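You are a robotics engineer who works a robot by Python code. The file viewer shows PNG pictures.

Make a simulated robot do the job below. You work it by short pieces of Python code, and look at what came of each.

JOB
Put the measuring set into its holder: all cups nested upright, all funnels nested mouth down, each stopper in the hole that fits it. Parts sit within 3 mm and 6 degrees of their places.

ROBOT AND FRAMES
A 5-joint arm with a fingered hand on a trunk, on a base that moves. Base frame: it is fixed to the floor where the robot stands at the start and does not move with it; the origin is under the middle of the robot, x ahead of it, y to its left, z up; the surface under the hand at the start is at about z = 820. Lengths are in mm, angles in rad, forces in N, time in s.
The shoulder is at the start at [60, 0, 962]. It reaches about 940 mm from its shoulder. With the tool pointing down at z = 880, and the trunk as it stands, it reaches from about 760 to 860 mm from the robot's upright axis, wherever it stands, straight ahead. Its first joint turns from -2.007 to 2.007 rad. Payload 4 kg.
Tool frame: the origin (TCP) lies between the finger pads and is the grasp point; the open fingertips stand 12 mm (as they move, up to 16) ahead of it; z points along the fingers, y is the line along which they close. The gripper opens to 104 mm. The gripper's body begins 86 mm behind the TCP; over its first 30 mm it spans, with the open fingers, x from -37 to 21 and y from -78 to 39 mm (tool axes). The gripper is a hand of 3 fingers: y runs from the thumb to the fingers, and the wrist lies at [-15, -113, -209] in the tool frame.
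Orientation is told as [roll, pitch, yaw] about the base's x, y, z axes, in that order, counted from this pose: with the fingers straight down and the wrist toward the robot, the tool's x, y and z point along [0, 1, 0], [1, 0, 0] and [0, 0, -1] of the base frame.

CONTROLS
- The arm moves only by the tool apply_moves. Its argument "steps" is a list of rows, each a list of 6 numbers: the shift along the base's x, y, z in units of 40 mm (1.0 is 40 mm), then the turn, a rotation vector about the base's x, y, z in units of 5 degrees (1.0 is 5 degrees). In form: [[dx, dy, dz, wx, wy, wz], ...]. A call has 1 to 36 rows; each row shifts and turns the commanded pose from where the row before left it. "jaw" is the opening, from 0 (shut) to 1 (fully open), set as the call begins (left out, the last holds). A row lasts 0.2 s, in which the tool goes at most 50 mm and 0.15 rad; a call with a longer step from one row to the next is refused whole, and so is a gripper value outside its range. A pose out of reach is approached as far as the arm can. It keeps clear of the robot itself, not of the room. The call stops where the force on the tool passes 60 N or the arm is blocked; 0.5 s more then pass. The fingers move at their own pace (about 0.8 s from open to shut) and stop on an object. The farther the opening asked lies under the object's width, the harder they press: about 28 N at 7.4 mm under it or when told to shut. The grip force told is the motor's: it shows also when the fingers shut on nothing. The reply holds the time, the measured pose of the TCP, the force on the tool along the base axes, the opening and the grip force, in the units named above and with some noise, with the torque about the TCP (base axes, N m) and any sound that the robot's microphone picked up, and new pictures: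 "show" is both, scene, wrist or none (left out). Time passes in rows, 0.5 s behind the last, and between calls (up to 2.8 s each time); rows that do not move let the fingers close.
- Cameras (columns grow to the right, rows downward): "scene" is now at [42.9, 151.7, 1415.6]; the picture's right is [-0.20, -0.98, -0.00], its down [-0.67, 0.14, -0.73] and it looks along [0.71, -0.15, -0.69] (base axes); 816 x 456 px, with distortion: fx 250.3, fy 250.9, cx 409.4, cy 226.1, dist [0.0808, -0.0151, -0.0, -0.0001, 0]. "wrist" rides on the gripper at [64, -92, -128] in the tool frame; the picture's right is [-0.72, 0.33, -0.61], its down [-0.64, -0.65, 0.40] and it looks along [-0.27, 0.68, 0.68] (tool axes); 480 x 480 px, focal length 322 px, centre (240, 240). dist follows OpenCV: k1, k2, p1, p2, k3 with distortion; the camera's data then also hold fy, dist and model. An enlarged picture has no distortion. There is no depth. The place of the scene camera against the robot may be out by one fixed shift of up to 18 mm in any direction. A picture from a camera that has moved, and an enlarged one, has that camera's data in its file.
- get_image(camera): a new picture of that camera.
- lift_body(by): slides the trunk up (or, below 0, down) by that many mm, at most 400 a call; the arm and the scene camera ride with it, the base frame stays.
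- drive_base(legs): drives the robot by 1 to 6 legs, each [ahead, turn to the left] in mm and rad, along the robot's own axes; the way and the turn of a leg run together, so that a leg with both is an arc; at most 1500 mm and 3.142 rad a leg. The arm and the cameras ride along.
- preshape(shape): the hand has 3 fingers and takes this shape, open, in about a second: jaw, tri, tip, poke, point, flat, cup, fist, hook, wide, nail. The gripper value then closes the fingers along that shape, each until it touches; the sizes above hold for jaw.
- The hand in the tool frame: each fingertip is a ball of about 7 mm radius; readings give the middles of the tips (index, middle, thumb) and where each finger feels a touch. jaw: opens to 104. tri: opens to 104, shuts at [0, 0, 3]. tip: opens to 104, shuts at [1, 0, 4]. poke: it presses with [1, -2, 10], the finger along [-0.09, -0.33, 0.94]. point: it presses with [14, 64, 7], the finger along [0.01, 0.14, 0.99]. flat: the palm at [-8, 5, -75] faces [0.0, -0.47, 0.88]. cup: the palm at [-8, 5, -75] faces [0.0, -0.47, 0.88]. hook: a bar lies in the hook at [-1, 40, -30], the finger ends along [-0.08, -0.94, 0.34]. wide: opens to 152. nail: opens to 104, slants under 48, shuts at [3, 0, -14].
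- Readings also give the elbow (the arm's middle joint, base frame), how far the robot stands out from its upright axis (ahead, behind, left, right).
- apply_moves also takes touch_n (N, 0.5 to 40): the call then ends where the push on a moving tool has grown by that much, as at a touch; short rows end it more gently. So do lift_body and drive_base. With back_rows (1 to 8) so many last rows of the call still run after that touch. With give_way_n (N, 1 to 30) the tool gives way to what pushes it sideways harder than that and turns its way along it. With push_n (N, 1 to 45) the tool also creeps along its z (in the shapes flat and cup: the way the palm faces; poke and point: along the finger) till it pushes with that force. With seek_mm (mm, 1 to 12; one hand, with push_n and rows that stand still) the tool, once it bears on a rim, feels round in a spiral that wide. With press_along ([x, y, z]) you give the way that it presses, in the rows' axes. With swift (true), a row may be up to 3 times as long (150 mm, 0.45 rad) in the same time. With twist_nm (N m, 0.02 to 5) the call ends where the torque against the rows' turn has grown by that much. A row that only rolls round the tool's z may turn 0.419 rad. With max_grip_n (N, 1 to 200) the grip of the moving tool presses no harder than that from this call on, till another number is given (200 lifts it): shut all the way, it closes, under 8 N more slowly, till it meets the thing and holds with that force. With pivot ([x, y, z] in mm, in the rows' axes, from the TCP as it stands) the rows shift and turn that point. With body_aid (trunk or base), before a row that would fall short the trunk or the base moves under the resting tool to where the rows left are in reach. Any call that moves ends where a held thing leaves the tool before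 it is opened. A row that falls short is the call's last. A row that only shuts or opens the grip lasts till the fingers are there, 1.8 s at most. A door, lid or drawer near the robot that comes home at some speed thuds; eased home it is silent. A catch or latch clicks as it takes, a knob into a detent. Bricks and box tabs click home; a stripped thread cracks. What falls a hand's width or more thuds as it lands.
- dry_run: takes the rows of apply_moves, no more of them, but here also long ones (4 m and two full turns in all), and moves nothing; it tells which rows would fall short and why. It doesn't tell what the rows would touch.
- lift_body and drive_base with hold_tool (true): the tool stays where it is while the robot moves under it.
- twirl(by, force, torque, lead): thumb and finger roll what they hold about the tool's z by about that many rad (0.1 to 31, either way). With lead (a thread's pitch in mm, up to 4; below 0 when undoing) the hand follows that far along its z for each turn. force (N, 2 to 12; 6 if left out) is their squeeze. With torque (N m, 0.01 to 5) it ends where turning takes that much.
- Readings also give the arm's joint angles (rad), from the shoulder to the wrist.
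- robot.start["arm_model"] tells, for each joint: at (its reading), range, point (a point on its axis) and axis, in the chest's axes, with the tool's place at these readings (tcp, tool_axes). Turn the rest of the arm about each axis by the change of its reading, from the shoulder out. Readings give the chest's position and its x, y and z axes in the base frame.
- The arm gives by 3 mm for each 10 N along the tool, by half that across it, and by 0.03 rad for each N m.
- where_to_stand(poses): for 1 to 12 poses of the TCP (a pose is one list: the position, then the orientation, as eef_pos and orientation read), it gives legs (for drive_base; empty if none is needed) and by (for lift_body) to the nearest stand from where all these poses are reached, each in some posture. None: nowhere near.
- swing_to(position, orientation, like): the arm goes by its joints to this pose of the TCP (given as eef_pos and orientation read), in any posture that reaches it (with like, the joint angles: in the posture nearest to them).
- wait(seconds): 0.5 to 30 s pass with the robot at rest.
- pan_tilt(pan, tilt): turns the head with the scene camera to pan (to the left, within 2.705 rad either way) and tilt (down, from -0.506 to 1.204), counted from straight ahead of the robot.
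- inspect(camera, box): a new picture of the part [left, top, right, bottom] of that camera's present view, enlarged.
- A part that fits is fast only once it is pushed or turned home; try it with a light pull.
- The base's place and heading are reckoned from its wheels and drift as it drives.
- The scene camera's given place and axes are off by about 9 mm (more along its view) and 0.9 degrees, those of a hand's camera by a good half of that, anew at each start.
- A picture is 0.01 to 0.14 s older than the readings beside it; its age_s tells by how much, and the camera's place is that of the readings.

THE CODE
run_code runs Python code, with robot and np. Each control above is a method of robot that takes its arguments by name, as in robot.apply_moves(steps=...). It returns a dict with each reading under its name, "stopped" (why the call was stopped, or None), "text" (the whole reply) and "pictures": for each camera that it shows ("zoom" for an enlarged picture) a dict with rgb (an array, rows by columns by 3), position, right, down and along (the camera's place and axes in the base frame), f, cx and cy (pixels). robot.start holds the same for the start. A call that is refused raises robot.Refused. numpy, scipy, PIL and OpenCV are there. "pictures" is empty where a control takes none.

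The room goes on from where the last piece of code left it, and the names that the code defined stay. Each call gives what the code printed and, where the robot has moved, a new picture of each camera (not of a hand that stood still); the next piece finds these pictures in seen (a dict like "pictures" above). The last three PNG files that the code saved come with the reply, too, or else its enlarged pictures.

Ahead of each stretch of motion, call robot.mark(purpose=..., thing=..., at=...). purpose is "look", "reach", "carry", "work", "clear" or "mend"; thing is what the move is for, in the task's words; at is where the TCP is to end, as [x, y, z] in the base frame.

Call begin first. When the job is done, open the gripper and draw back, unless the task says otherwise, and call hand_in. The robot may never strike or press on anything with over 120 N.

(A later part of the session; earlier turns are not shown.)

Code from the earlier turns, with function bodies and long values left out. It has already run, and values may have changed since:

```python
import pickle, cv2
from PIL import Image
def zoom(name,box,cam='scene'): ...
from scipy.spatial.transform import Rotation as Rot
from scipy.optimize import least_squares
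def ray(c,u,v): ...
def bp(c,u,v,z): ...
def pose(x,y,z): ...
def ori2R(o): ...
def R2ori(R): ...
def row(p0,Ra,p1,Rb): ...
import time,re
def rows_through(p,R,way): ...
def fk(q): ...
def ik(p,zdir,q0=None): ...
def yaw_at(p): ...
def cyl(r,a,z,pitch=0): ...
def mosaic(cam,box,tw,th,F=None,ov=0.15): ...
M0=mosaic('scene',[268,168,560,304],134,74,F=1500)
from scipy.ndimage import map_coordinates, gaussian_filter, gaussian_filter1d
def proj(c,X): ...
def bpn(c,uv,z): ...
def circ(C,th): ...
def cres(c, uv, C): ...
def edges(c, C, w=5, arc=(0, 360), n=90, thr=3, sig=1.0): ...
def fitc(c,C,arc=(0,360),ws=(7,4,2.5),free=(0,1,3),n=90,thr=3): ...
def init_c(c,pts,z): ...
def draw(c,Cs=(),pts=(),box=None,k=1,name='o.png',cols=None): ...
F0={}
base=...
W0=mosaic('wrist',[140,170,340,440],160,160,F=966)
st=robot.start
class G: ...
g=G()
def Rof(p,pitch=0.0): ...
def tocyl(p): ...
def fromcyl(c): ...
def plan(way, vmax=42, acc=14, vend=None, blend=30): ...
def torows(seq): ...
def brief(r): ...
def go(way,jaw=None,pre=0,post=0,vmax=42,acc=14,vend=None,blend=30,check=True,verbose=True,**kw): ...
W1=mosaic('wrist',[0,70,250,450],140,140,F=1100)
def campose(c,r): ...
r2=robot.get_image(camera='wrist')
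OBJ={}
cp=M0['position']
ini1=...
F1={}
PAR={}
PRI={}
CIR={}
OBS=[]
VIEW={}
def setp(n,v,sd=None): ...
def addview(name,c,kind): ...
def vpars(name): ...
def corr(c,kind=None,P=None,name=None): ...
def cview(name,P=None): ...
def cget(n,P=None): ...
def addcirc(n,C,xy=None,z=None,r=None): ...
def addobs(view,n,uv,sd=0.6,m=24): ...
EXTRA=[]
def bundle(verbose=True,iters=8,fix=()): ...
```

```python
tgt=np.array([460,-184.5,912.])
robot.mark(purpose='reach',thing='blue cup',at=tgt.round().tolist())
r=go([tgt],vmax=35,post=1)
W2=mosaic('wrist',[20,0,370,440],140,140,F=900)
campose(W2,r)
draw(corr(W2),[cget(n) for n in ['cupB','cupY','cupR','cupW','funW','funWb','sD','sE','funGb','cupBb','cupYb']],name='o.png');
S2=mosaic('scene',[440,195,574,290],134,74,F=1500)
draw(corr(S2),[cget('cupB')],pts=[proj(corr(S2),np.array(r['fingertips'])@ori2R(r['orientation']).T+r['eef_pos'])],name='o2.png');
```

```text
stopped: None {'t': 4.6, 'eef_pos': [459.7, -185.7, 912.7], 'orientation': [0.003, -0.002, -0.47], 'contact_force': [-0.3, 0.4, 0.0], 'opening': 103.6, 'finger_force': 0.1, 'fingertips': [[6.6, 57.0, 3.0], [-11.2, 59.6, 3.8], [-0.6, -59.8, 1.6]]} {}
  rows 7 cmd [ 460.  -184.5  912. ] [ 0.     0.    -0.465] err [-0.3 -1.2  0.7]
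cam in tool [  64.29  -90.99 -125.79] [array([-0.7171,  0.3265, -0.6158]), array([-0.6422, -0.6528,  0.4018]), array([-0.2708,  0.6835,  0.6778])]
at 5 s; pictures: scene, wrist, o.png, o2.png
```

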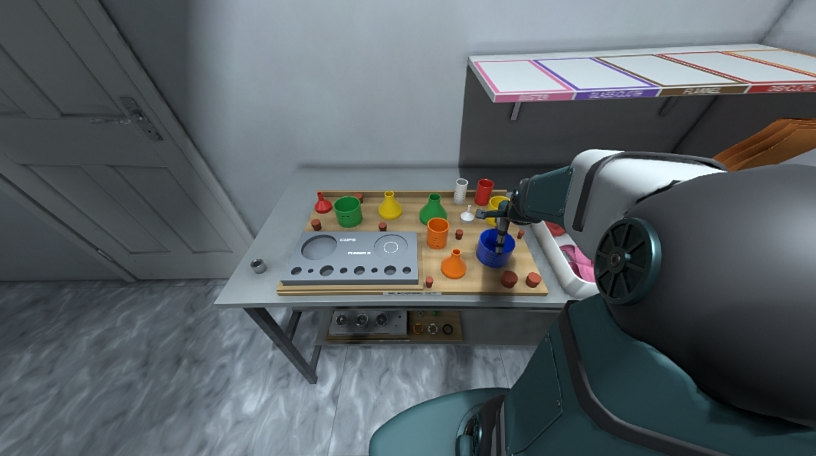

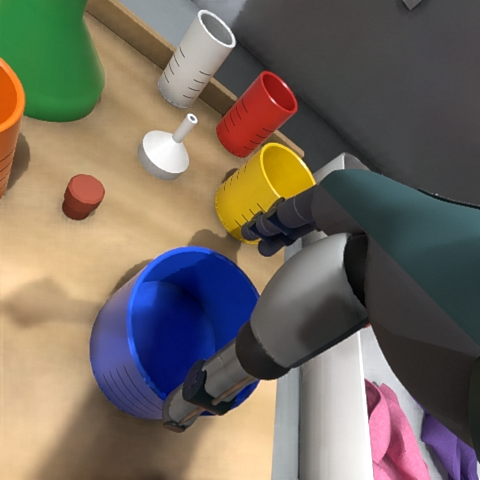

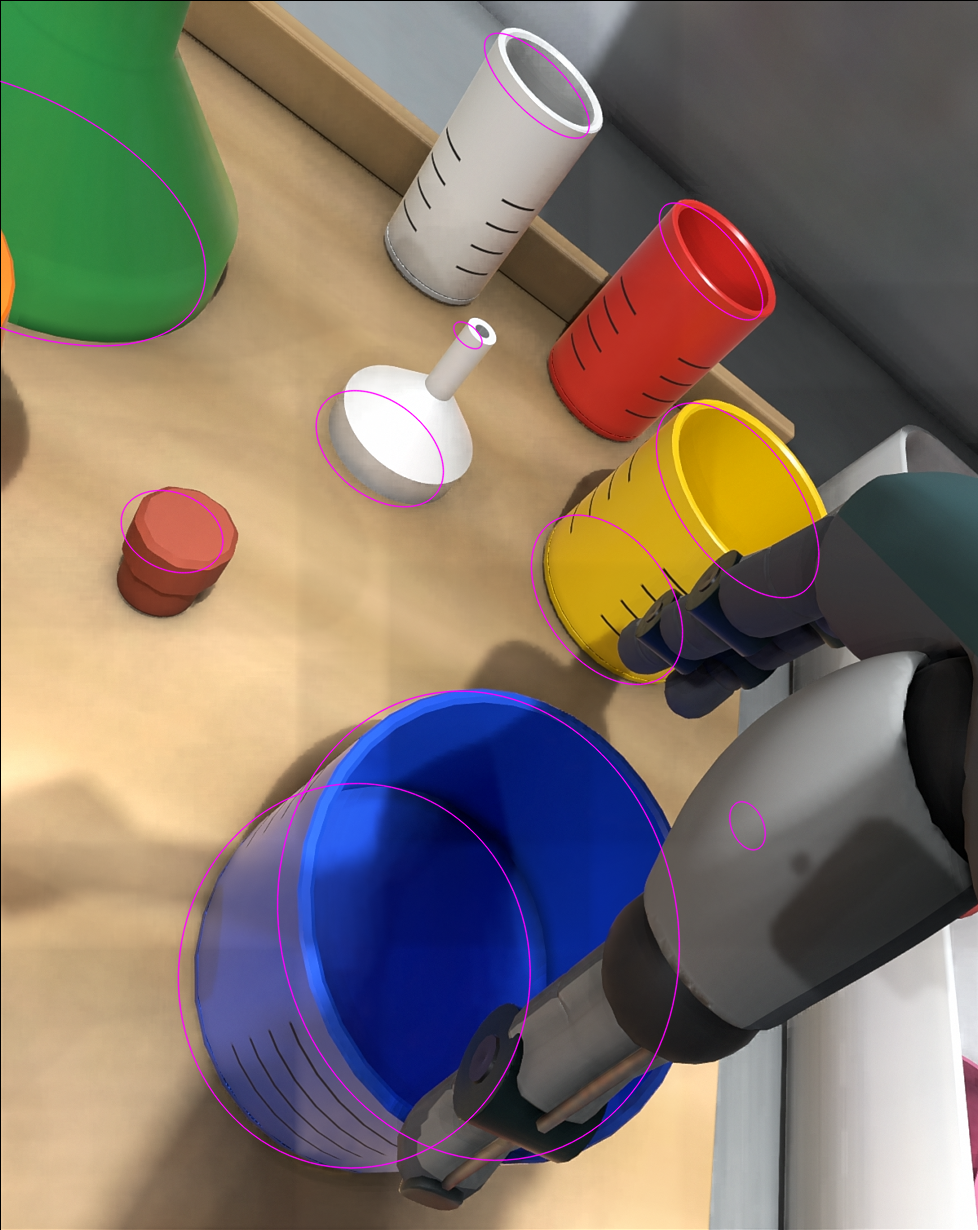

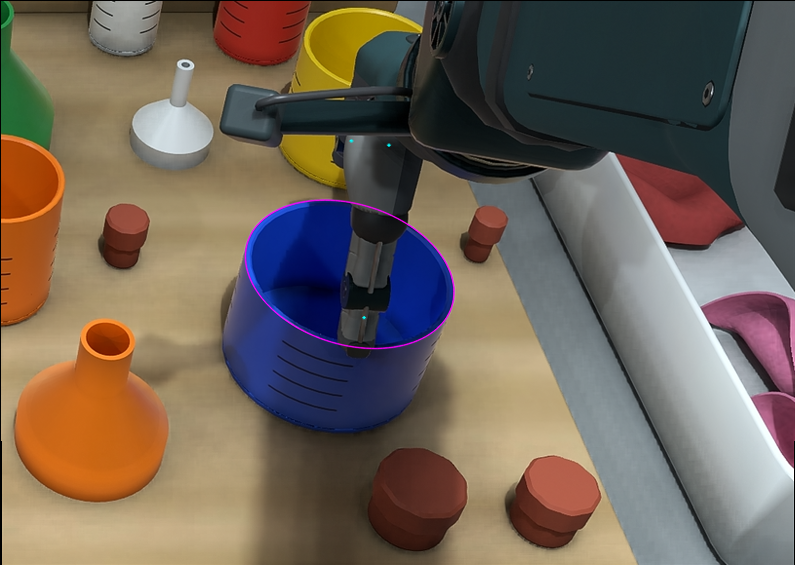

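```python
def shift_search(c,C,arc=(0,360),S=25,n=90,cap=12):
    if '_g' not in c:
        s=gaussian_filter(c['rgb'].astype(np.float32),(1.2,1.2,0));c['_g']=(np.gradient(s,axis=1),np.gradient(s,axis=0))
    gx,gy=c['_g'];H,W=gx.shape[:2]
    a0=np.arctan2(c['position'][1]-C[1],c['position'][0]-C[0]);arcs=[arc] if np.isscalar(arc[0]) else arc
    th=np.concatenate([a0+np.radians(np.linspace(a,b,max(6,int(n*(b-a)/360)),endpoint=False)) for a,b in arcs])
    a=proj(c,circ(C,th));t=proj(c,circ(C,th+1e-3))-a;t/=np.linalg.norm(t,axis=1)[:,None];nn=np.c_[t[:,1],-t[:,0]]
    sc=np.zeros((2*S+1,2*S+1))
    for p,nv in zip(a,nn):
        u,v=int(round(p[0])),int(round(p[1]))
        if not(S<=u<W-S-1 and S<=v<H-S-1): continue
        m=np.linalg.norm(gx[v-S:v+S+1,u-S:u+S+1]*nv[0]+gy[v-S:v+S+1,u-S:u+S+1]*nv[1],axis=2)
        sc+=cap*np.tanh(m/cap)
    j,i=np.unravel_index(np.argmax(sc),sc.shape);d=np.array([i-S,j-S],float)
    ctr=proj(c,C[:3])[0];X=bpn(c,ctr+d,C[2])[0];return np.r_[X,C[3]],d
def track(c,C,arc=(0,360),S=25,free=(0,1,3),ws=(3,2,1.5),thr=1.5,n=120):
    if '_s' not in c: c['_s']=gaussian_filter(c['rgb'].astype(np.float32),(0.7,0.7,0))
    D,d=shift_search(c,np.array(C,float),arc,S) if S else (np.array(C,float),0)
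    return fitc(c,D,arc,ws,free,n,thr)
def observe(view,items,S=25,show=True,box=None,k=1,name='o.png'):
    c=cview(view);out=[];pts=[]
    for it in items:
        it=(it,) if isinstance(it,str) else it
        n=it[0];arc=it[1] if len(it)>1 and it[1] else ((-70,70) if n.endswith('b') else (0,360))
        sd=it[2] if len(it)>2 else (1.2 if (n[:3]=='cup' or n[0]=='s') else 0.5)
        C0=cget(n);C,uv,e=track(c,C0,arc,S);addobs(view,n,uv,sd*(c['f']/1100 if VIEW[view][1]=='w' else 1));out.append(C);pts.append(uv)
        print(' ',n,(C-C0).round(1),len(uv),round(e,2))
    if show: draw(c,out,pts,name=name,box=box,k=k)
addview('W2',W2,'w')
observe('W2',[('cupB',[(-170,-20),(170,190)]),('cupY',(-190,-10)),'cupR','cupW','funW','funWb','sD',('cupWb',(-70,70)),('cupRb',(-70,70)),('funGb',(0,60))])
```

```text
cupB [ 0.5 -4.9  0.   1.3] 52 0.28
  cupY [ 7.  -9.1  0.  -0.2] 42 0.31
  cupR [ 8.3 -7.7  0.   1. ] 119 0.41
  cupW [ 9.5 -5.5  0.   0.8] 120 0.42
  funW [ 4.9 -4.6  0.   0.1] 120 0.07
  funWb [ 3.1 -4.   0.   0.3] 46 0.09
  sD [ 2.3 -2.9  0.   0.3] 113 0.47
  cupWb [ 6.7 -4.8  0.   1.2] 45 0.1
  cupRb [ 4.8 -5.9  0.   1.1] 44 0.17
  funGb [ 4. -2.  0.  1.] 20 0.09
at 5 s; pictures: o.png
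```

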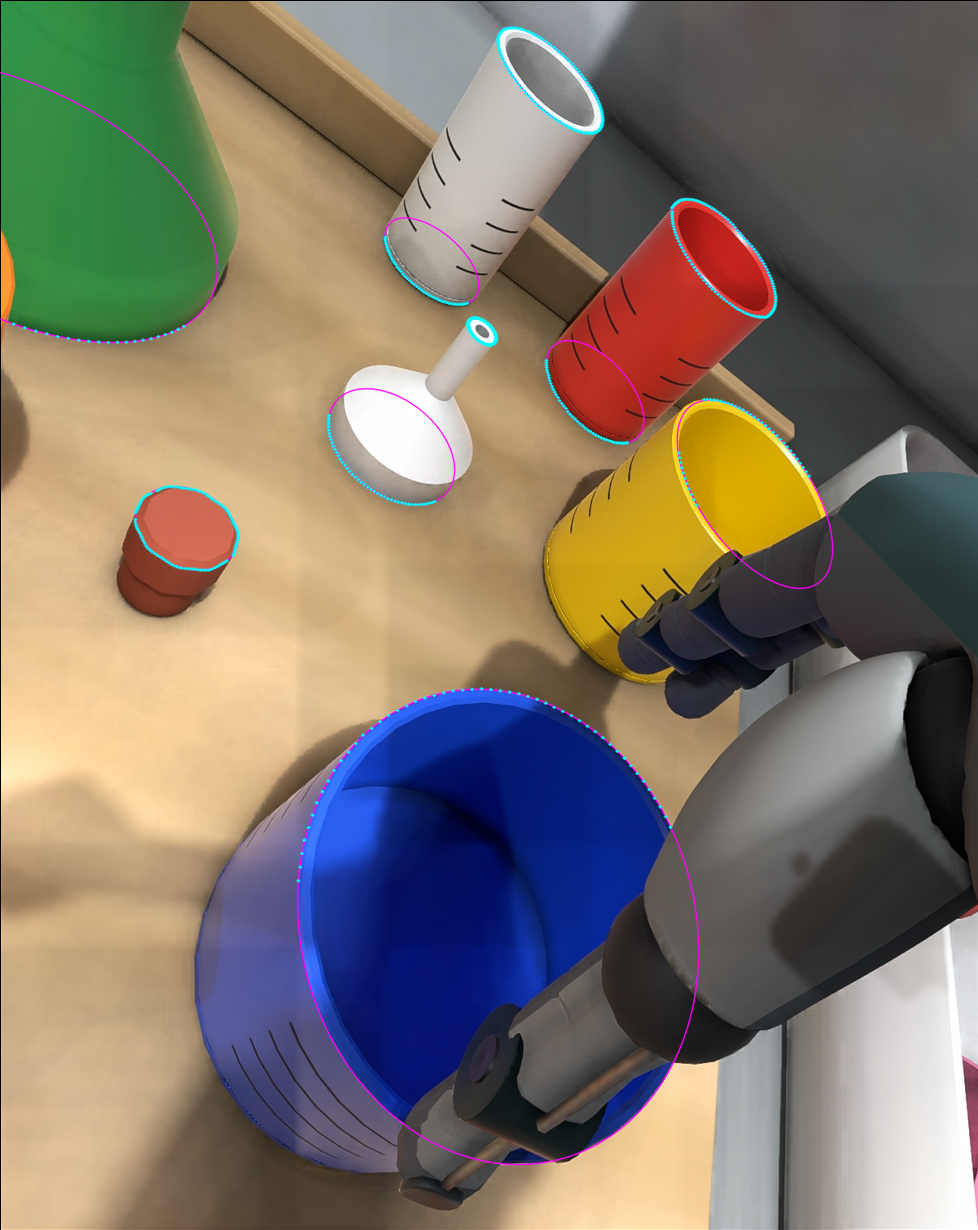

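```python
np.set_printoptions(suppress=True,linewidth=170,legacy='1.25')
OBS[:]=[o for o in OBS if not((o[0]=='W2' and o[1]=='cupY') or (o[0]=='M0' and o[1] in('cupR','funR','sB')))]
def vrep():
    for v in VIEW:
        if VIEW[v][1]=='w': print(v,np.round([PAR[f'{v}p{i}'] for i in range(3)],2),np.round([PAR[f'{v}r{i}'] for i in range(3)],4))
bundle();vrep()
for n in ['cupB','cupW','funW']: print(n,cget(n).round(1),[round(g.sd[k],1) for k in CIR[n]])
for c,l in((W1,g.log[0]),(W2,g.log[1])):
    pp,RR=fk(np.array(l['joint angles']));print(l['eef_pos'],(pp+l['chest position']).round(1),l['orientation'],R2ori(RR).round(4),c['position'],c['right'],c['down'],c['along'],[z['age_s'] for z in c['tiles']][:3],l['chest position'],l['robot x, y, heading'])
print(seen['wrist']['position'],seen['wrist']['right'],seen['wrist']['down'])
```

```text
sp [10.01, 11.21, 22.68] [3.93, 3.43, 3.8]
sr [-0.0099, -0.0034, 0.0025] [0.0012, 0.0042, 0.004]
wp [1.23, -3.3, -0.02] [3.27, 3.26, 3.28]
wr [-0.0005, -0.0075, -0.0022] [0.0037, 0.0025, 0.0039]
{'zt': (826.6, 3.6), 'zh': (842.9, 30.3), 'zs': (855.1, 3.5)} worst [('W1', 'cupRb', 0.79), ('M0', 'cupYb', 0.74), ('W2', 'cupRb', 0.7), ('W2', 'cupWb', 0.51), ('W1', 'cupYb', 0.5), ('W2', 'sD', 0.49), ('W1', 'cupWb', 0.46), ('M0', 'sG', 0.45)] median 0.21
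W1 [0.48 0.37 0.23] [-0.0006  0.0005  0.0002]
W2 [-0.47 -0.39 -0.23] [ 0.0006 -0.0006 -0.0002]
cupB [ 458.8 -183.2  888.6   46. ] [3.3, 3.3, 3.5, 0.2]
cupW [ 716.9 -174.8  908.    20.1] [3.6, 3.9, 3.5, 0.1]
funW [ 619.9 -168.6  882.8    4.5] [3.5, 3.6, 3.5, 0.0]
[463.5, -207.7, 1024.1] [ 463.7 -208.4 1024.9] [-0.001, -0.004, -0.504] [-0.0019 -0.0048 -0.5056] [ 415.5 -106.6 1152.1] [-0.0645 -0.7847  0.6165] [-0.8799 -0.2467 -0.4061] [ 0.4708 -0.5686 -0.6745] [0.046, 0.046, 0.046] [-0.8, -0.4, 961.5] [0.3, -1.4, -0.0]
[459.7, -185.7, 912.7] [ 459.2 -185.5  910.6] [0.003, -0.002, -0.47] [ 0.0011  0.0002 -0.4696] [ 407.3  -87.4 1038.5] [-0.0356 -0.7883  0.6143] [-0.8716 -0.2762 -0.405 ] [ 0.4889 -0.5498 -0.6772] [0.046, 0.046, 0.046] [-0.8, -0.4, 961.5] [0.3, -1.4, -0.0]
[ 407.3  -87.4 1038.5] [-0.0356 -0.7883  0.6143] [-0.8716 -0.2762 -0.405 ]
at 5 s; pictures: none, as the robot has not moved
```

```python
def toolpose(l):
    pp,RR=fk(np.array(l['joint angles']));A=np.array(l['chest axes']).T
    return A@pp+np.array(l['chest position']),A@RR
def drawtips(c,l,im,box=(0,0),k=1):
    p,R=toolpose(l)
    for t in np.array(l['fingertips'])@R.T+p:
        u,v=(proj(c,t)[0]-box[:2]+.5)*k-.5;d=(t-c['position'])@c['along'];cv2.circle(im,(int(u*16),int(v*16)),int(16*k*c['f']*7/d),(255,0,255),1,cv2.LINE_AA,4)
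    return im
def bright(im,gm=0.6): return (255*(im/255.)**gm).astype(np.uint8)
c=cview('W2');l=g.log[1]
b1=np.array([580,540,820,760]);b2=np.array([340,1010,580,1230])
i1=drawtips(c,l,bright(draw(c,box=b1,k=3,name=None)),b1,3);i2=drawtips(c,l,bright(draw(c,box=b2,k=3,name=None)),b2,3)
Image.fromarray(np.hstack([i1,i2])).save('o.png')
c=corr(S2);b=np.array([260,100,460,380])
Image.fromarray(drawtips(c,l,bright(draw(c,box=b,k=3,name=None)),b,3)).save('o2.png')
```

```text
at 5 s; pictures: o.png, o2.png
```

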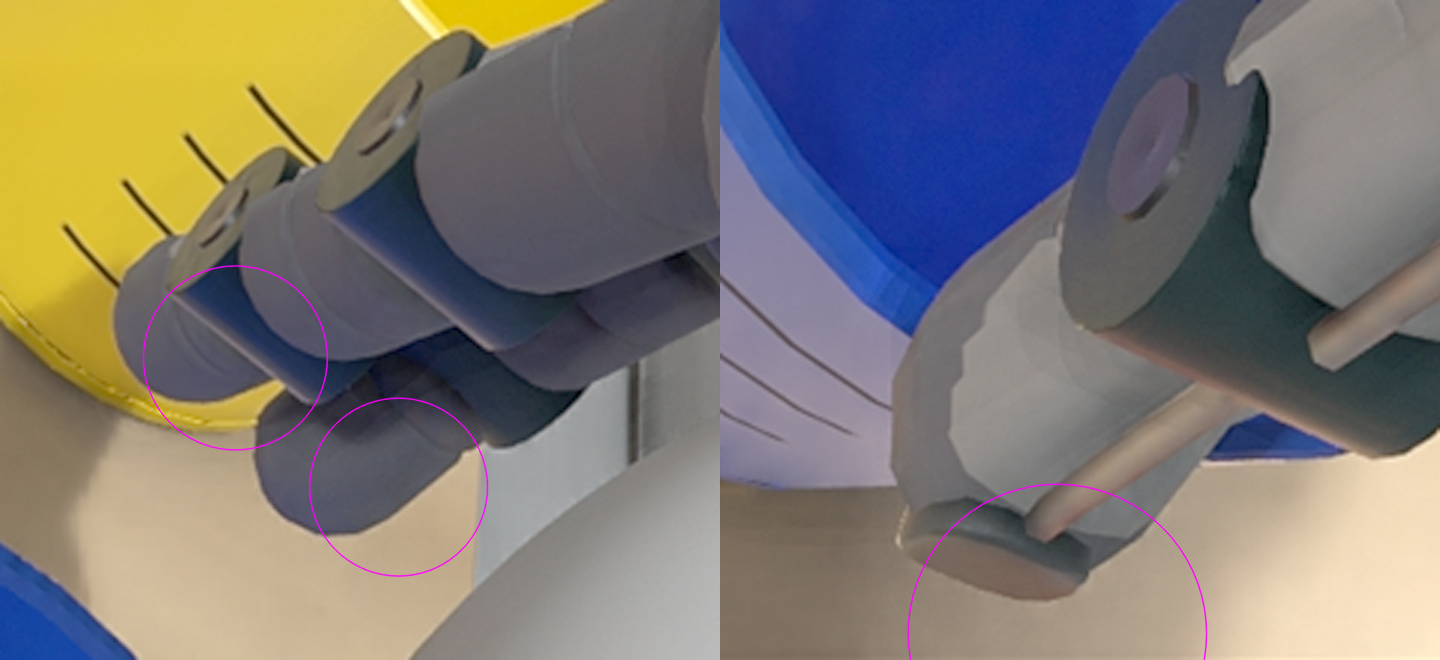

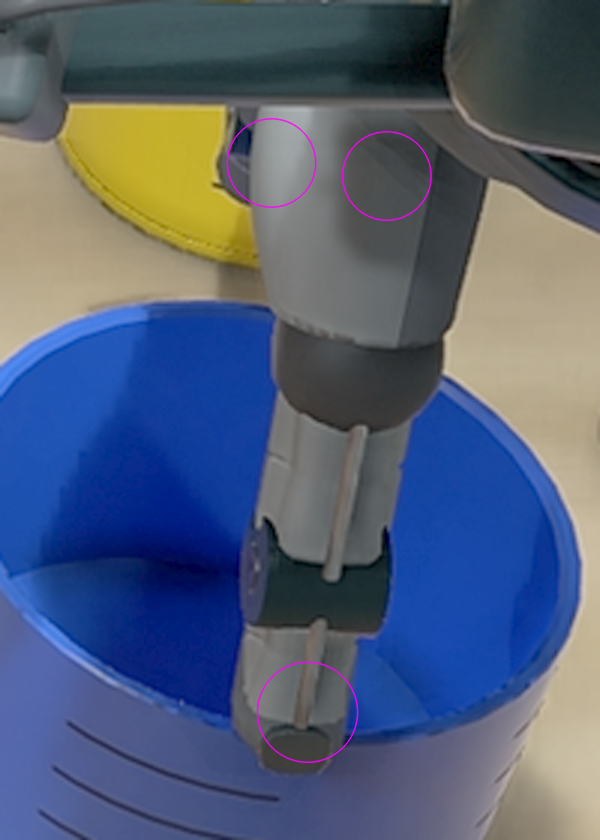

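```python
addview('S2',S2,'s')
def addtip(view,l,i,uv,sd):
    p,R=toolpose(l);X=np.array(l['fingertips'][i])@R.T+p
    def f(P):
        c=cview(view,P);d=(X-c['position'])@c['along'];return (proj(c,X)[0]-uv)*d/c['f']/np.array(sd)
    EXTRA.append((vpars(view),f))
l=g.log[1]
addtip('W2',l,0,b1[:2]+np.array([195,320])/3,(1.5,1.5));addtip('W2',l,1,b1[:2]+np.array([330,460])/3,(1.5,1.5));addtip('W2',l,2,b2[:2]+np.array([1030-720,480])/3,(3,4))
addtip('S2',l,2,b[:2]+np.array([295,715])/3,(1.2,3));addtip('S2',l,0,b[:2]+np.array([262,160])/3,(1.5,3))
for v in('W1','W2'):
    for i in range(3): PRI[f'{v}p{i}']=(0,0.4);PRI[f'{v}r{i}']=(0,0.0008)
bundle();vrep()
for n in ['cupB','cupW','funW']: print(n,cget(n).round(1),[round(g.sd[k],1) for k in CIR[n]])
p,R=toolpose(l);print('cup in tool',R.T@(cget('cupB')[:3]-p))
```

```text
sp [8.98, 10.29, 18.82] [2.84, 1.56, 3.7]
sr [-0.0099, -0.0004, 0.0053] [0.0012, 0.0037, 0.0036]
wp [3.49, -1.91, -4.24] [0.85, 1.08, 2.75]
wr [-0.0029, -0.006, 0.0006] [0.0034, 0.0023, 0.0035]
{'zt': (830.6, 2.4), 'zh': (843.8, 30.2), 'zs': (859.1, 2.3)} worst [('W1', 'cupRb', 0.79), ('M0', 'cupYb', 0.75), ('W2', 'cupRb', 0.69), ('W2', 'cupWb', 0.52), ('W1', 'cupYb', 0.5), ('W2', 'sD', 0.49), ('W1', 'cupWb', 0.46), ('M0', 'sG', 0.45)] median 0.21
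W1 [0.53 0.45 0.26] [-0.0007  0.0005  0.0002]
W2 [-0.48 -0.47 -0.32] [ 0.0006 -0.0006 -0.0002]
cupB [ 455.  -183.   892.6   46. ] [1.6, 1.6, 2.2, 0.2]
cupW [ 712.9 -175.7  911.9   20.1] [2.4, 2.1, 2.2, 0.1]
funW [ 616.1 -169.1  886.8    4.5] [2.0, 1.8, 2.2, 0.0]
cup in tool [ 0.31464143 -4.85209106 18.00869572]
at 5 s; pictures: none, as the robot has not moved
```

```python
def tcp_for(c,z,off=(-1.4,0),pitch=0):
    p=np.array([c[0],c[1],z],float)
    for _ in range(3):
        R=Rof(p,pitch);p[:2]=np.array(c[:2])-(R@[off[0],off[1],0])[:2]
    return p
tgt=tcp_for(cget('cupB'),886.5)
robot.mark(purpose='reach',thing='blue cup',at=tgt.round().tolist())
r=go([np.r_[tgt[:2],904],tgt],vmax=8,acc=5,blend=4,touch_n=5)
if not r['stopped']:
    r=go([],pre=1,jaw=0.0,max_grip_n=12);print(r['text'])
```

```text
stopped: None {'t': 6.3, 'eef_pos': [453.9, -181.1, 886.4], 'orientation': [0.001, 0.002, -0.469], 'contact_force': [-1.4, 0.7, 2.1], 'opening': 103.9, 'finger_force': 0.1, 'fingertips': [[5.0, 58.6, 2.7], [-11.2, 59.6, 3.8], [0.6, -59.4, 1.2]]} {'touch': [[7.7, 44.8, -15.7], None, [0.9, -46.7, -15.8]]}
  rows 5 cmd [ 455.6 -181.8  886.5] [ 0.     0.    -0.464] err [-1.7  0.7 -0.1]
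stopped: None {'t': 7.2, 'eef_pos': [454.0, -181.2, 886.2], 'orientation': [0.001, 0.002, -0.469], 'contact_force': [-0.8, 0.0, 0.1], 'opening': 94.8, 'finger_force': 0.1, 'fingertips': [[5.0, 58.6, 2.7], [-11.6, 50.3, 3.7], [0.2, -59.7, 2.3]]} {'mean force': [-1.26, 0.08, 2.38], 'touch': [[6.7, 44.3, -16.1], None, [0.6, -46.1, -15.4]]}
  rows 1 cmd [ 455.6 -181.8  886.5] [ 0.     0.    -0.464] err [-1.6  0.6 -0.3]
t: 7.2
eef_pos: [454.0, -181.2, 886.2]
orientation: [0.001, 0.002, -0.469]
contact_force: [-0.8, 0.0, 0.1]
mean force: [-1.26, 0.08, 2.38]
ft_torque: [0.02, 0.02, 0.01]
opening: 94.8
finger_force: 0.1
shape: jaw
fingertips: [[5.0, 58.6, 2.7], [-11.6, 50.3, 3.7], [0.2, -59.7, 2.3]]
touch: [[6.7, 44.3, -16.1], -, [0.6, -46.1, -15.4]]
joint angles: [0.466, -0.019, 0.0, 2.313, 0.0, 0.202, 0.003]
elbow: [88.6, -15.3, 1300.8]
joints allow a turn about the tool's z of: [0.0, 0.0]
trunk travel left (down, up): [-475.0, 515.0]
robot x, y, heading: [0.3, -1.4, -0.0]
stands out: [521.0, 286.0, 326.0, 326.0]
chest position: [-0.9, -0.4, 961.5]
chest axes: [[1.0, 0.0, 0.0001], [0.0, 1.0, -0.0001], [-0.0001, 0.0001, 1.0]]
head pan, tilt: [-0.202, 0.757]
at 7 s; pictures: scene, wrist
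```

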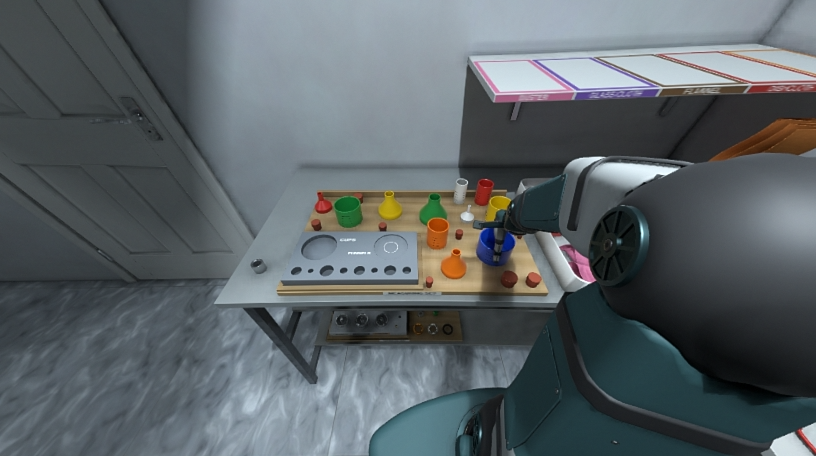

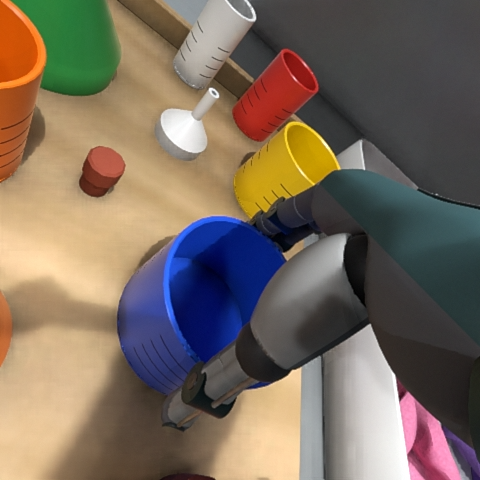

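```python
r=robot.wait(seconds=0.5);g.log.append({k:v for k,v in r.items() if k!='pictures'});brief(r)
W3=mosaic('wrist',[20,0,370,440],140,140,F=900)
S3=mosaic('scene',[440,205,574,279],134,74,F=1500)
addview('W3',W3,'w');addview('S3',S3,'s')
for v in('W3',):
    for i in range(3): PRI[f'{v}p{i}']=(0,0.4);PRI[f'{v}r{i}']=(0,0.0008)
draw(cview('W3'),[cget(n) for n in ['cupB','cupY','cupR','cupW','funW','funWb','sD','funGb','cupBb','cupYb']],name='o.png');
draw(cview('S3'),[cget('cupB'),cget('cupBb'),cget('sG'),cget('sD')],name='o2.png',k=1.5);
```

```text
stopped: None {'t': 7.7, 'eef_pos': [453.7, -181.2, 886.3], 'orientation': [0.001, 0.0, -0.469], 'contact_force': [-1.3, 0.0, 3.2], 'opening': 91.0, 'finger_force': 11.9, 'fingertips': [[5.7, 56.5, 3.5], [-11.6, 50.3, 3.7], [-0.9, -53.9, 3.3]]} {'mean force': [0.02, 0.18, 1.4], 'touch': [[7.3, 46.0, -15.8], [-9.6, 45.2, 4.0], [1.1, -45.0, -16.8]]}
at 8 s; pictures: scene, wrist, o.png, o2.png
```

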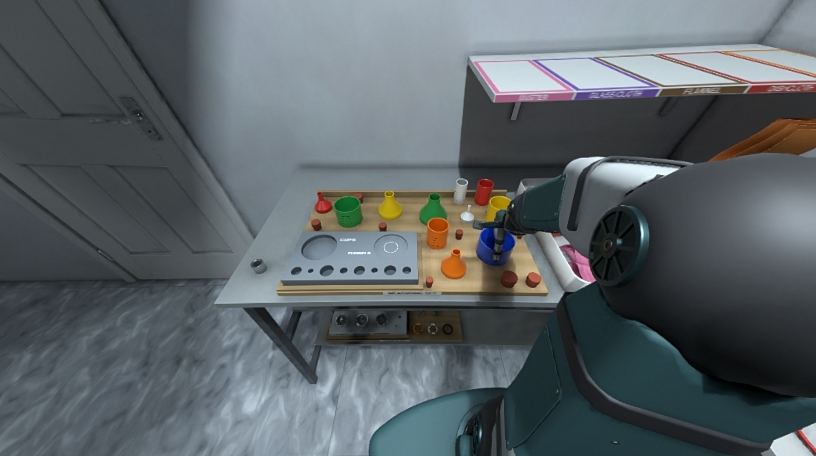

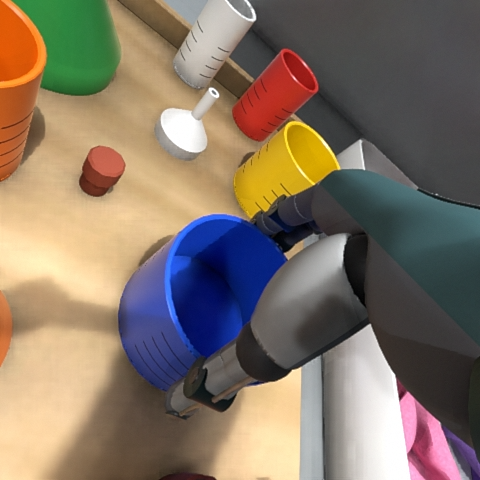

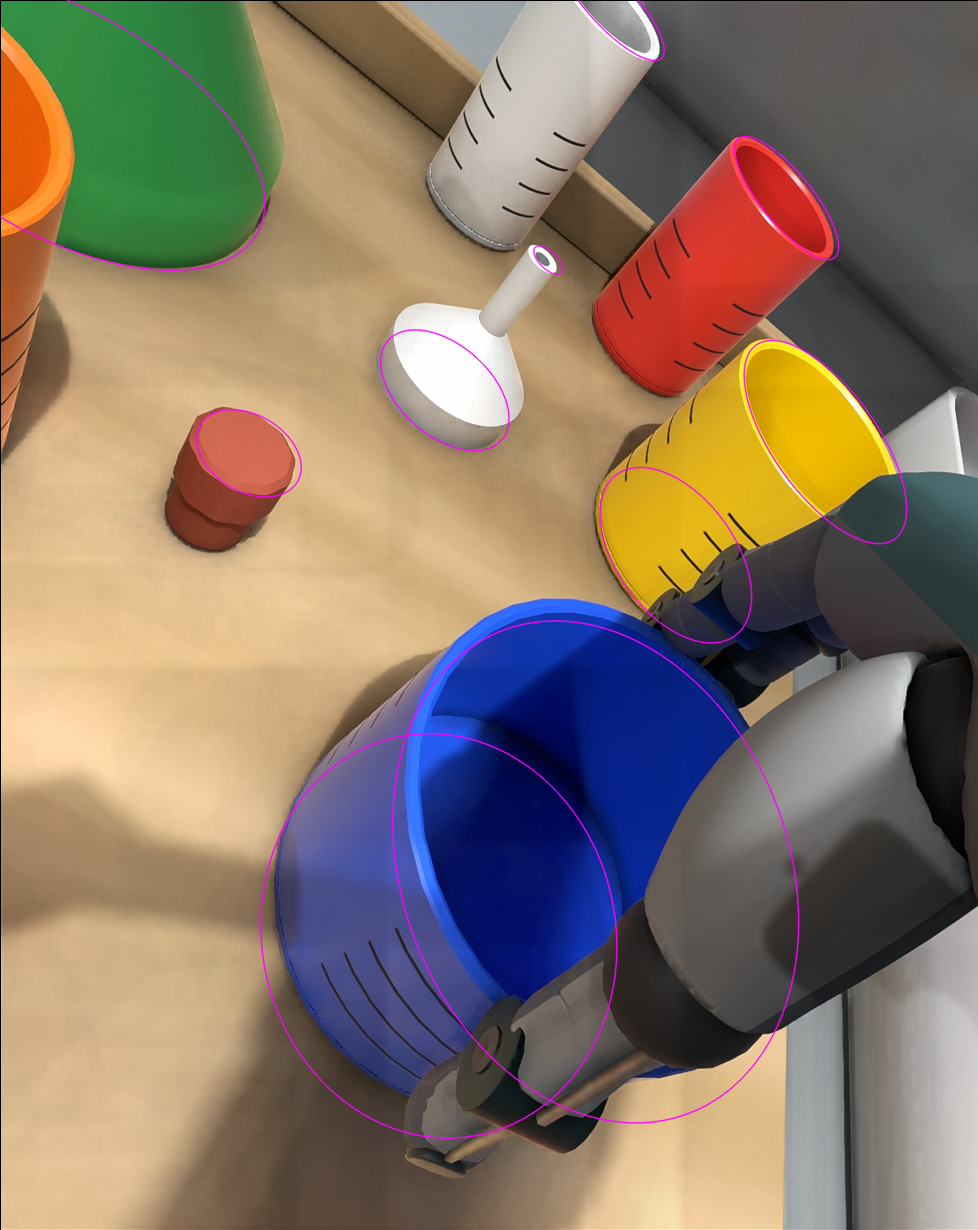

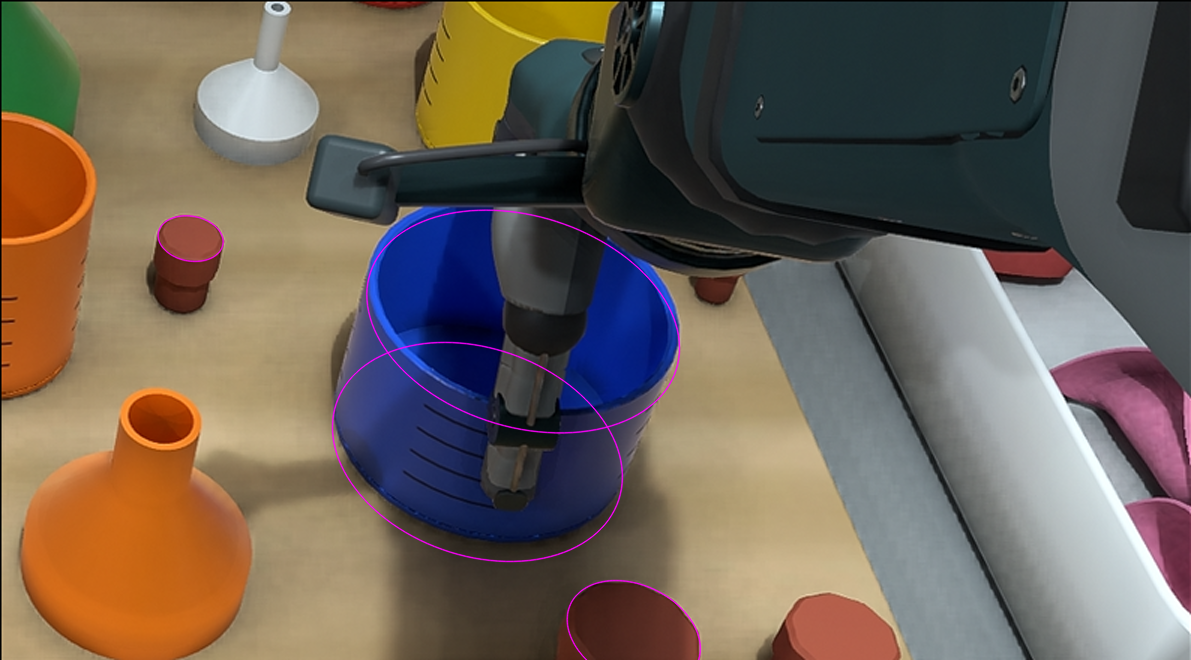

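```python
def wview(name,c):
    addview(name,c,'w')
    for i in range(3): PRI[f'{name}p{i}']=(0,0.6);PRI[f'{name}r{i}']=(0,0.0015)
for v in('W1','W2','W3'):
    for i in range(3): PRI[f'{v}p{i}']=(0,0.6);PRI[f'{v}r{i}']=(0,0.0015)
C=cget('cupB')+[6.5,-3,0,0];addcirc('cupB2',C,z='cupB.z',r='cupB.r')
C=cget('cupBb')+[6.5,-3,0,0];addcirc('cupB2b',C,xy='cupB2',z='zt',r='cupBb.r')
observe('W3',[('cupB2',(-190,-40)),('cupB2b',(-75,10)),'cupR','funW','funWb','sD',('cupWb',(-70,70)),('funGb',(10,60)),('cupYb',(-70,10))],S=12)
observe('S3',[('cupB2',[(-110,-20),(25,100)]),('cupB2b',(-75,75)),'sD','funO','funOb','funWb'],S=8,name='o2.png',k=1.5)
```

```text
cupB2 [-0.4  1.9  0.  -0.3] 39 0.28
  cupB2b [0.6 0.  0.  1.3] 21 0.44
  cupR [-2.6  2.9  0.  -0.2] 119 0.32
  funW [-1.1  1.8  0.  -0. ] 120 0.08
  funWb [-0.6  1.7  0.  -0.2] 46 0.08
  sD [-0.1  1.4  0.  -0. ] 114 0.49
  cupWb [0.5 1.2 0.  0.8] 46 0.1
  funGb [-0.4  1.   0.  -0.3] 16 0.08
  cupYb [0.1 1.5 0.  0.2] 26 0.18
  cupB2 [-0.5 -0.   0.   0. ] 54 0.21
  cupB2b [ 0.7 -1.   0.   0.6] 49 0.13
  sD [ 0.1 -0.1  0.   0. ] 112 0.22
  funO [-0.1 -0.   0.  -0. ] 117 0.13
  funOb [-0.2 -0.   0.  -0. ] 29 0.04
  funWb [-0.  -0.1  0.  -0. ] 46 0.16
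at 8 s; pictures: o.png, o2.png
```

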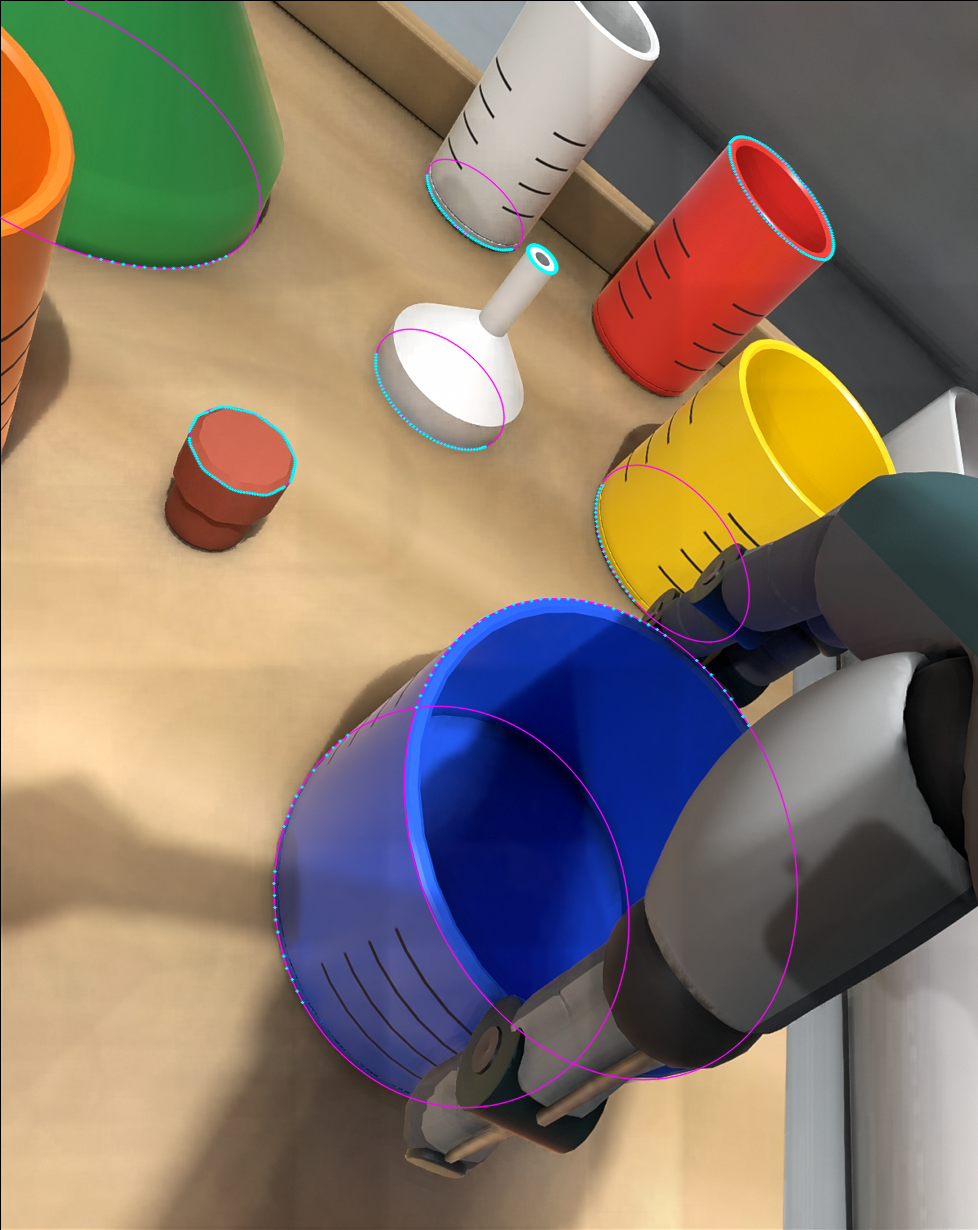

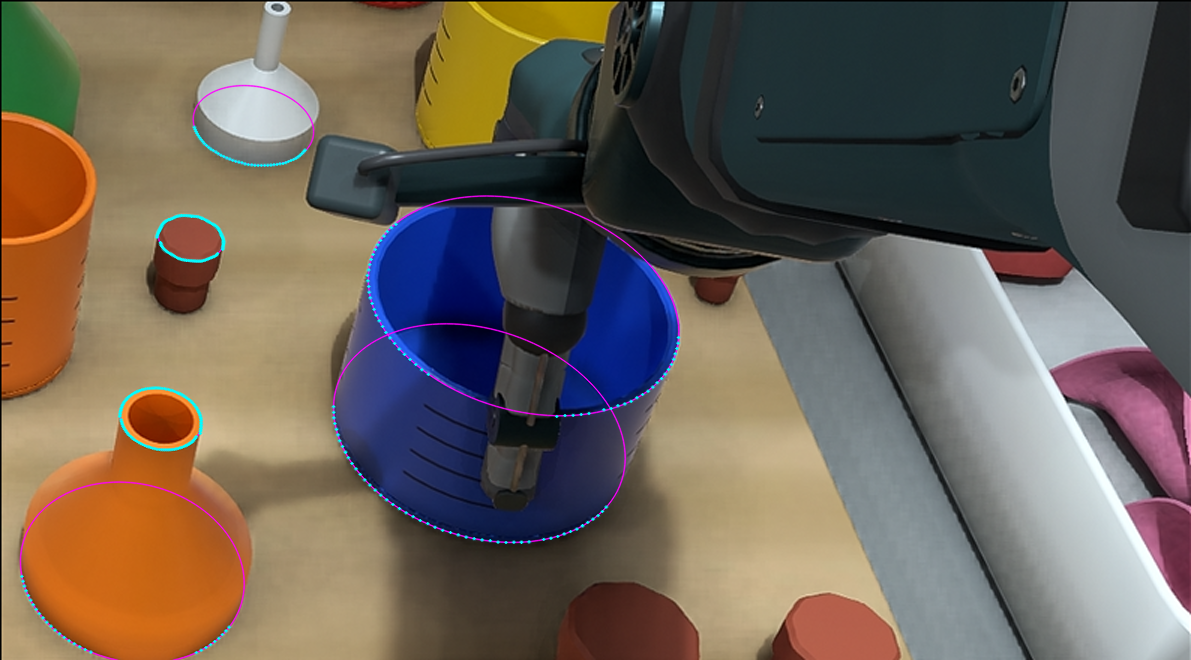

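```python
for l in g.log:
    p,R=toolpose(l);print(l['t'],l['joint angles'],(np.array(l['eef_pos'])-p).round(1),(np.array(l['orientation'])-R2ori(R)).round(4))
for c,l in((W0,st),(W1,g.log[0]),(W2,g.log[1]),(W3,g.log[-1])):
    p,R=toolpose(l);print('fk ',(R.T@(c['position']-p)).round(2),[(R.T@c[k]).round(4) for k in('right','down','along')]);campose(c,l)
TIPS=list(EXTRA)
l=g.log[-1];pe,Re=np.array(l['eef_pos']),ori2R(l['orientation'])
def touchres(P,pe=pe,Re=Re,T=np.array(l['touch'],float)):
    C=cget('cupB2',P);X=T@Re.T+pe
    return np.r_[(np.hypot(X[:,0]-C[0],X[:,1]-C[1])-C[3])/0.7,(X[[0,2],2]-C[2])/1.0]
EXTRA[:]=TIPS+[(CIR['cupB2'],touchres)]
for i in range(3): PRI[f'wp{i}']=(0,[4,4,8][i])
bundle();vrep()
for n in ['cupB2','cupW','funW']: print(n,cget(n).round(1),[round(g.sd[k],1) for k in CIR[n]])
print('cup in tool',Re.T@(cget('cupB2')[:3]-pe),[np.round(f(PAR),1) for k,f in EXTRA])
```

```text
3.0 [0.508, -0.138, 0.0, 2.009, 0.0, 0.62, -0.003] [-0.2  0.7 -0.8] [0.001  0.0008 0.0016]
4.6 [0.468, -0.049, 0.0, 2.262, 0.0, 0.283, 0.002] [ 0.5 -0.2  2.1] [ 0.0019 -0.0022 -0.0004]
6.3 [0.466, -0.019, 0.0, 2.313, 0.0, 0.204, 0.003] [-0.2  0.9  0.9] [-0.0007  0.     -0.0006]
7.2 [0.466, -0.019, 0.0, 2.313, 0.0, 0.202, 0.003] [-0.5  1.   0.5] [-0.0007  0.0019 -0.0006]
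7.7 [0.466, -0.019, 0.0, 2.314, 0.0, 0.202, 0.002] [-0.3  0.8  0.8] [-0.0001 -0.0009 -0.0014]
fk  [  64.72  -91.03 -127.34] [array([-0.72  ,  0.3281, -0.6115]), array([-0.64  , -0.6544,  0.4026]), array([-0.2681,  0.6813,  0.6812])]
cam in tool [  63.26  -90.28 -126.87] [array([-0.7197,  0.3275, -0.6121]), array([-0.6405, -0.6533,  0.4036]), array([-0.2678,  0.6827,  0.68  ])]
fk  [  65.43  -90.83 -127.72] [array([-0.719 ,  0.3266, -0.6135]), array([-0.6412, -0.6523,  0.4042]), array([-0.2681,  0.684 ,  0.6783])]
cam in tool [  65.22  -90.34 -128.43] [array([-0.7189,  0.3249, -0.6145]), array([-0.6406, -0.653 ,  0.4041]), array([-0.2699,  0.6842,  0.6775])]
fk  [  64.15  -90.7  -127.81] [array([-0.7184,  0.3249, -0.6151]), array([-0.6411, -0.6522,  0.4044]), array([-0.2698,  0.6849,  0.6768])]
cam in tool [  64.29  -90.99 -125.79] [array([-0.7171,  0.3265, -0.6158]), array([-0.6422, -0.6528,  0.4018]), array([-0.2708,  0.6835,  0.6778])]
fk  [  65.54  -90.54 -126.86] [array([-0.7212,  0.3254, -0.6116]), array([-0.6386, -0.6543,  0.4051]), array([-0.2683,  0.6827,  0.6796])]
cam in tool [  64.81  -89.83 -126.14] [array([-0.7208,  0.3269, -0.6112]), array([-0.6395, -0.6537,  0.4046]), array([-0.2673,  0.6825,  0.6802])]
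sp [4.03, 8.61, 6.61] [2.83, 1.32, 3.37]
sr [-0.0095, -0.0006, 0.0053] [0.0011, 0.0037, 0.0036]
wp [5.19, -1.85, -17.76] [0.74, 0.9, 1.17]
wr [-0.0027, -0.0062, 0.0001] [0.0033, 0.0023, 0.0035]
{'zt': (840.9, 0.7), 'zh': (846.1, 30.2), 'zs': (869.3, 0.7)} worst [('W2', 'cupRb', 0.8), ('W1', 'cupRb', 0.8), ('W1', 'cupYb', 0.74), ('W3', 'cupB2b', 0.71), ('W1', 'cupWb', 0.61), ('W3', 'sD', 0.53), ('W3', 'cupWb', 0.53), ('W1', 'cupW', 0.52)] median 0.24
W1 [0.2  0.51 0.45] [-0.0007  0.0002  0.0001]
W2 [-0.97 -0.62 -0.2 ] [ 0.0008 -0.0012  0.0009]
W3 [ 0.89  0.08 -0.35] [-0.0002  0.0007 -0.001 ]
cupB2 [ 455.1 -179.9  902.1   46. ] [0.5, 0.6, 0.6, 0.2]
cupW [ 706.1 -168.9  922.    20.1] [1.2, 1.4, 0.7, 0.1]
funW [ 609.2 -162.3  897.     4.5] [0.8, 1.0, 0.6, 0.0]
cup in tool [  1.8248685    0.61160625 -15.81375509] [array([-0.7,  1. ]), array([ 0.2, -0.1]), array([ 0.5, -1. ]), array([ 0.1, -0.1]), array([-0.3,  0.9]), array([-0.4,  0. , -0.6, -0. ,  1. ])]
at 8 s; pictures: none, as the robot has not moved
```

```python
c=cview('M0')
im=[draw(c,box=b,k=5,name=None) for b in ([830,640,950,760],[40,640,160,760])]
Image.fromarray(np.hstack(im)).save('o.png')
def height(c,bot,zb,top):
    B=bpn(c,np.array(bot,float),zb)[0]
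    s=least_squares(lambda z:(proj(c,np.r_[B[:2],z[0]])[0]-top)[1:],[zb]);return B,s.x[0]
def vprof(c,u,v0,v1):
    p=c['rgb'][v0:v1,u-8:u+9].astype(float).mean(1);gr=np.linalg.norm(gaussian_filter1d(p,0.8,axis=0,order=1),axis=1)
    return [(v0+i,round(gr[i],1)) for i in range(1,len(gr)-1) if gr[i]>gr[i-1] and gr[i]>=gr[i+1] and gr[i]>2.5]
print(vprof(c,600,650,775));print(vprof(c,860,650,775))
```

```text
[(661, 3.4), (664, 71.4), (682, 2.7), (695, 69.6), (699, 3.5), (716, 8.3), (719, 54.9), (729, 49.8), (736, 40.8), (751, 4.2), (754, 31.8), (757, 61.5), (765, 2.6), (767, 2.8), (773, 2.6)]
[(661, 4.6), (664, 71.8), (682, 3.0), (686, 2.9), (691, 7.5), (695, 73.6), (699, 2.9), (705, 2.6), (715, 8.8), (719, 51.4), (730, 49.4), (734, 27.3), (737, 41.1), (740, 44.3), (744, 3.6), (752, 51.6), (755, 77.7), (758, 69.3), (767, 4.1)]
at 8 s; pictures: o.png
```

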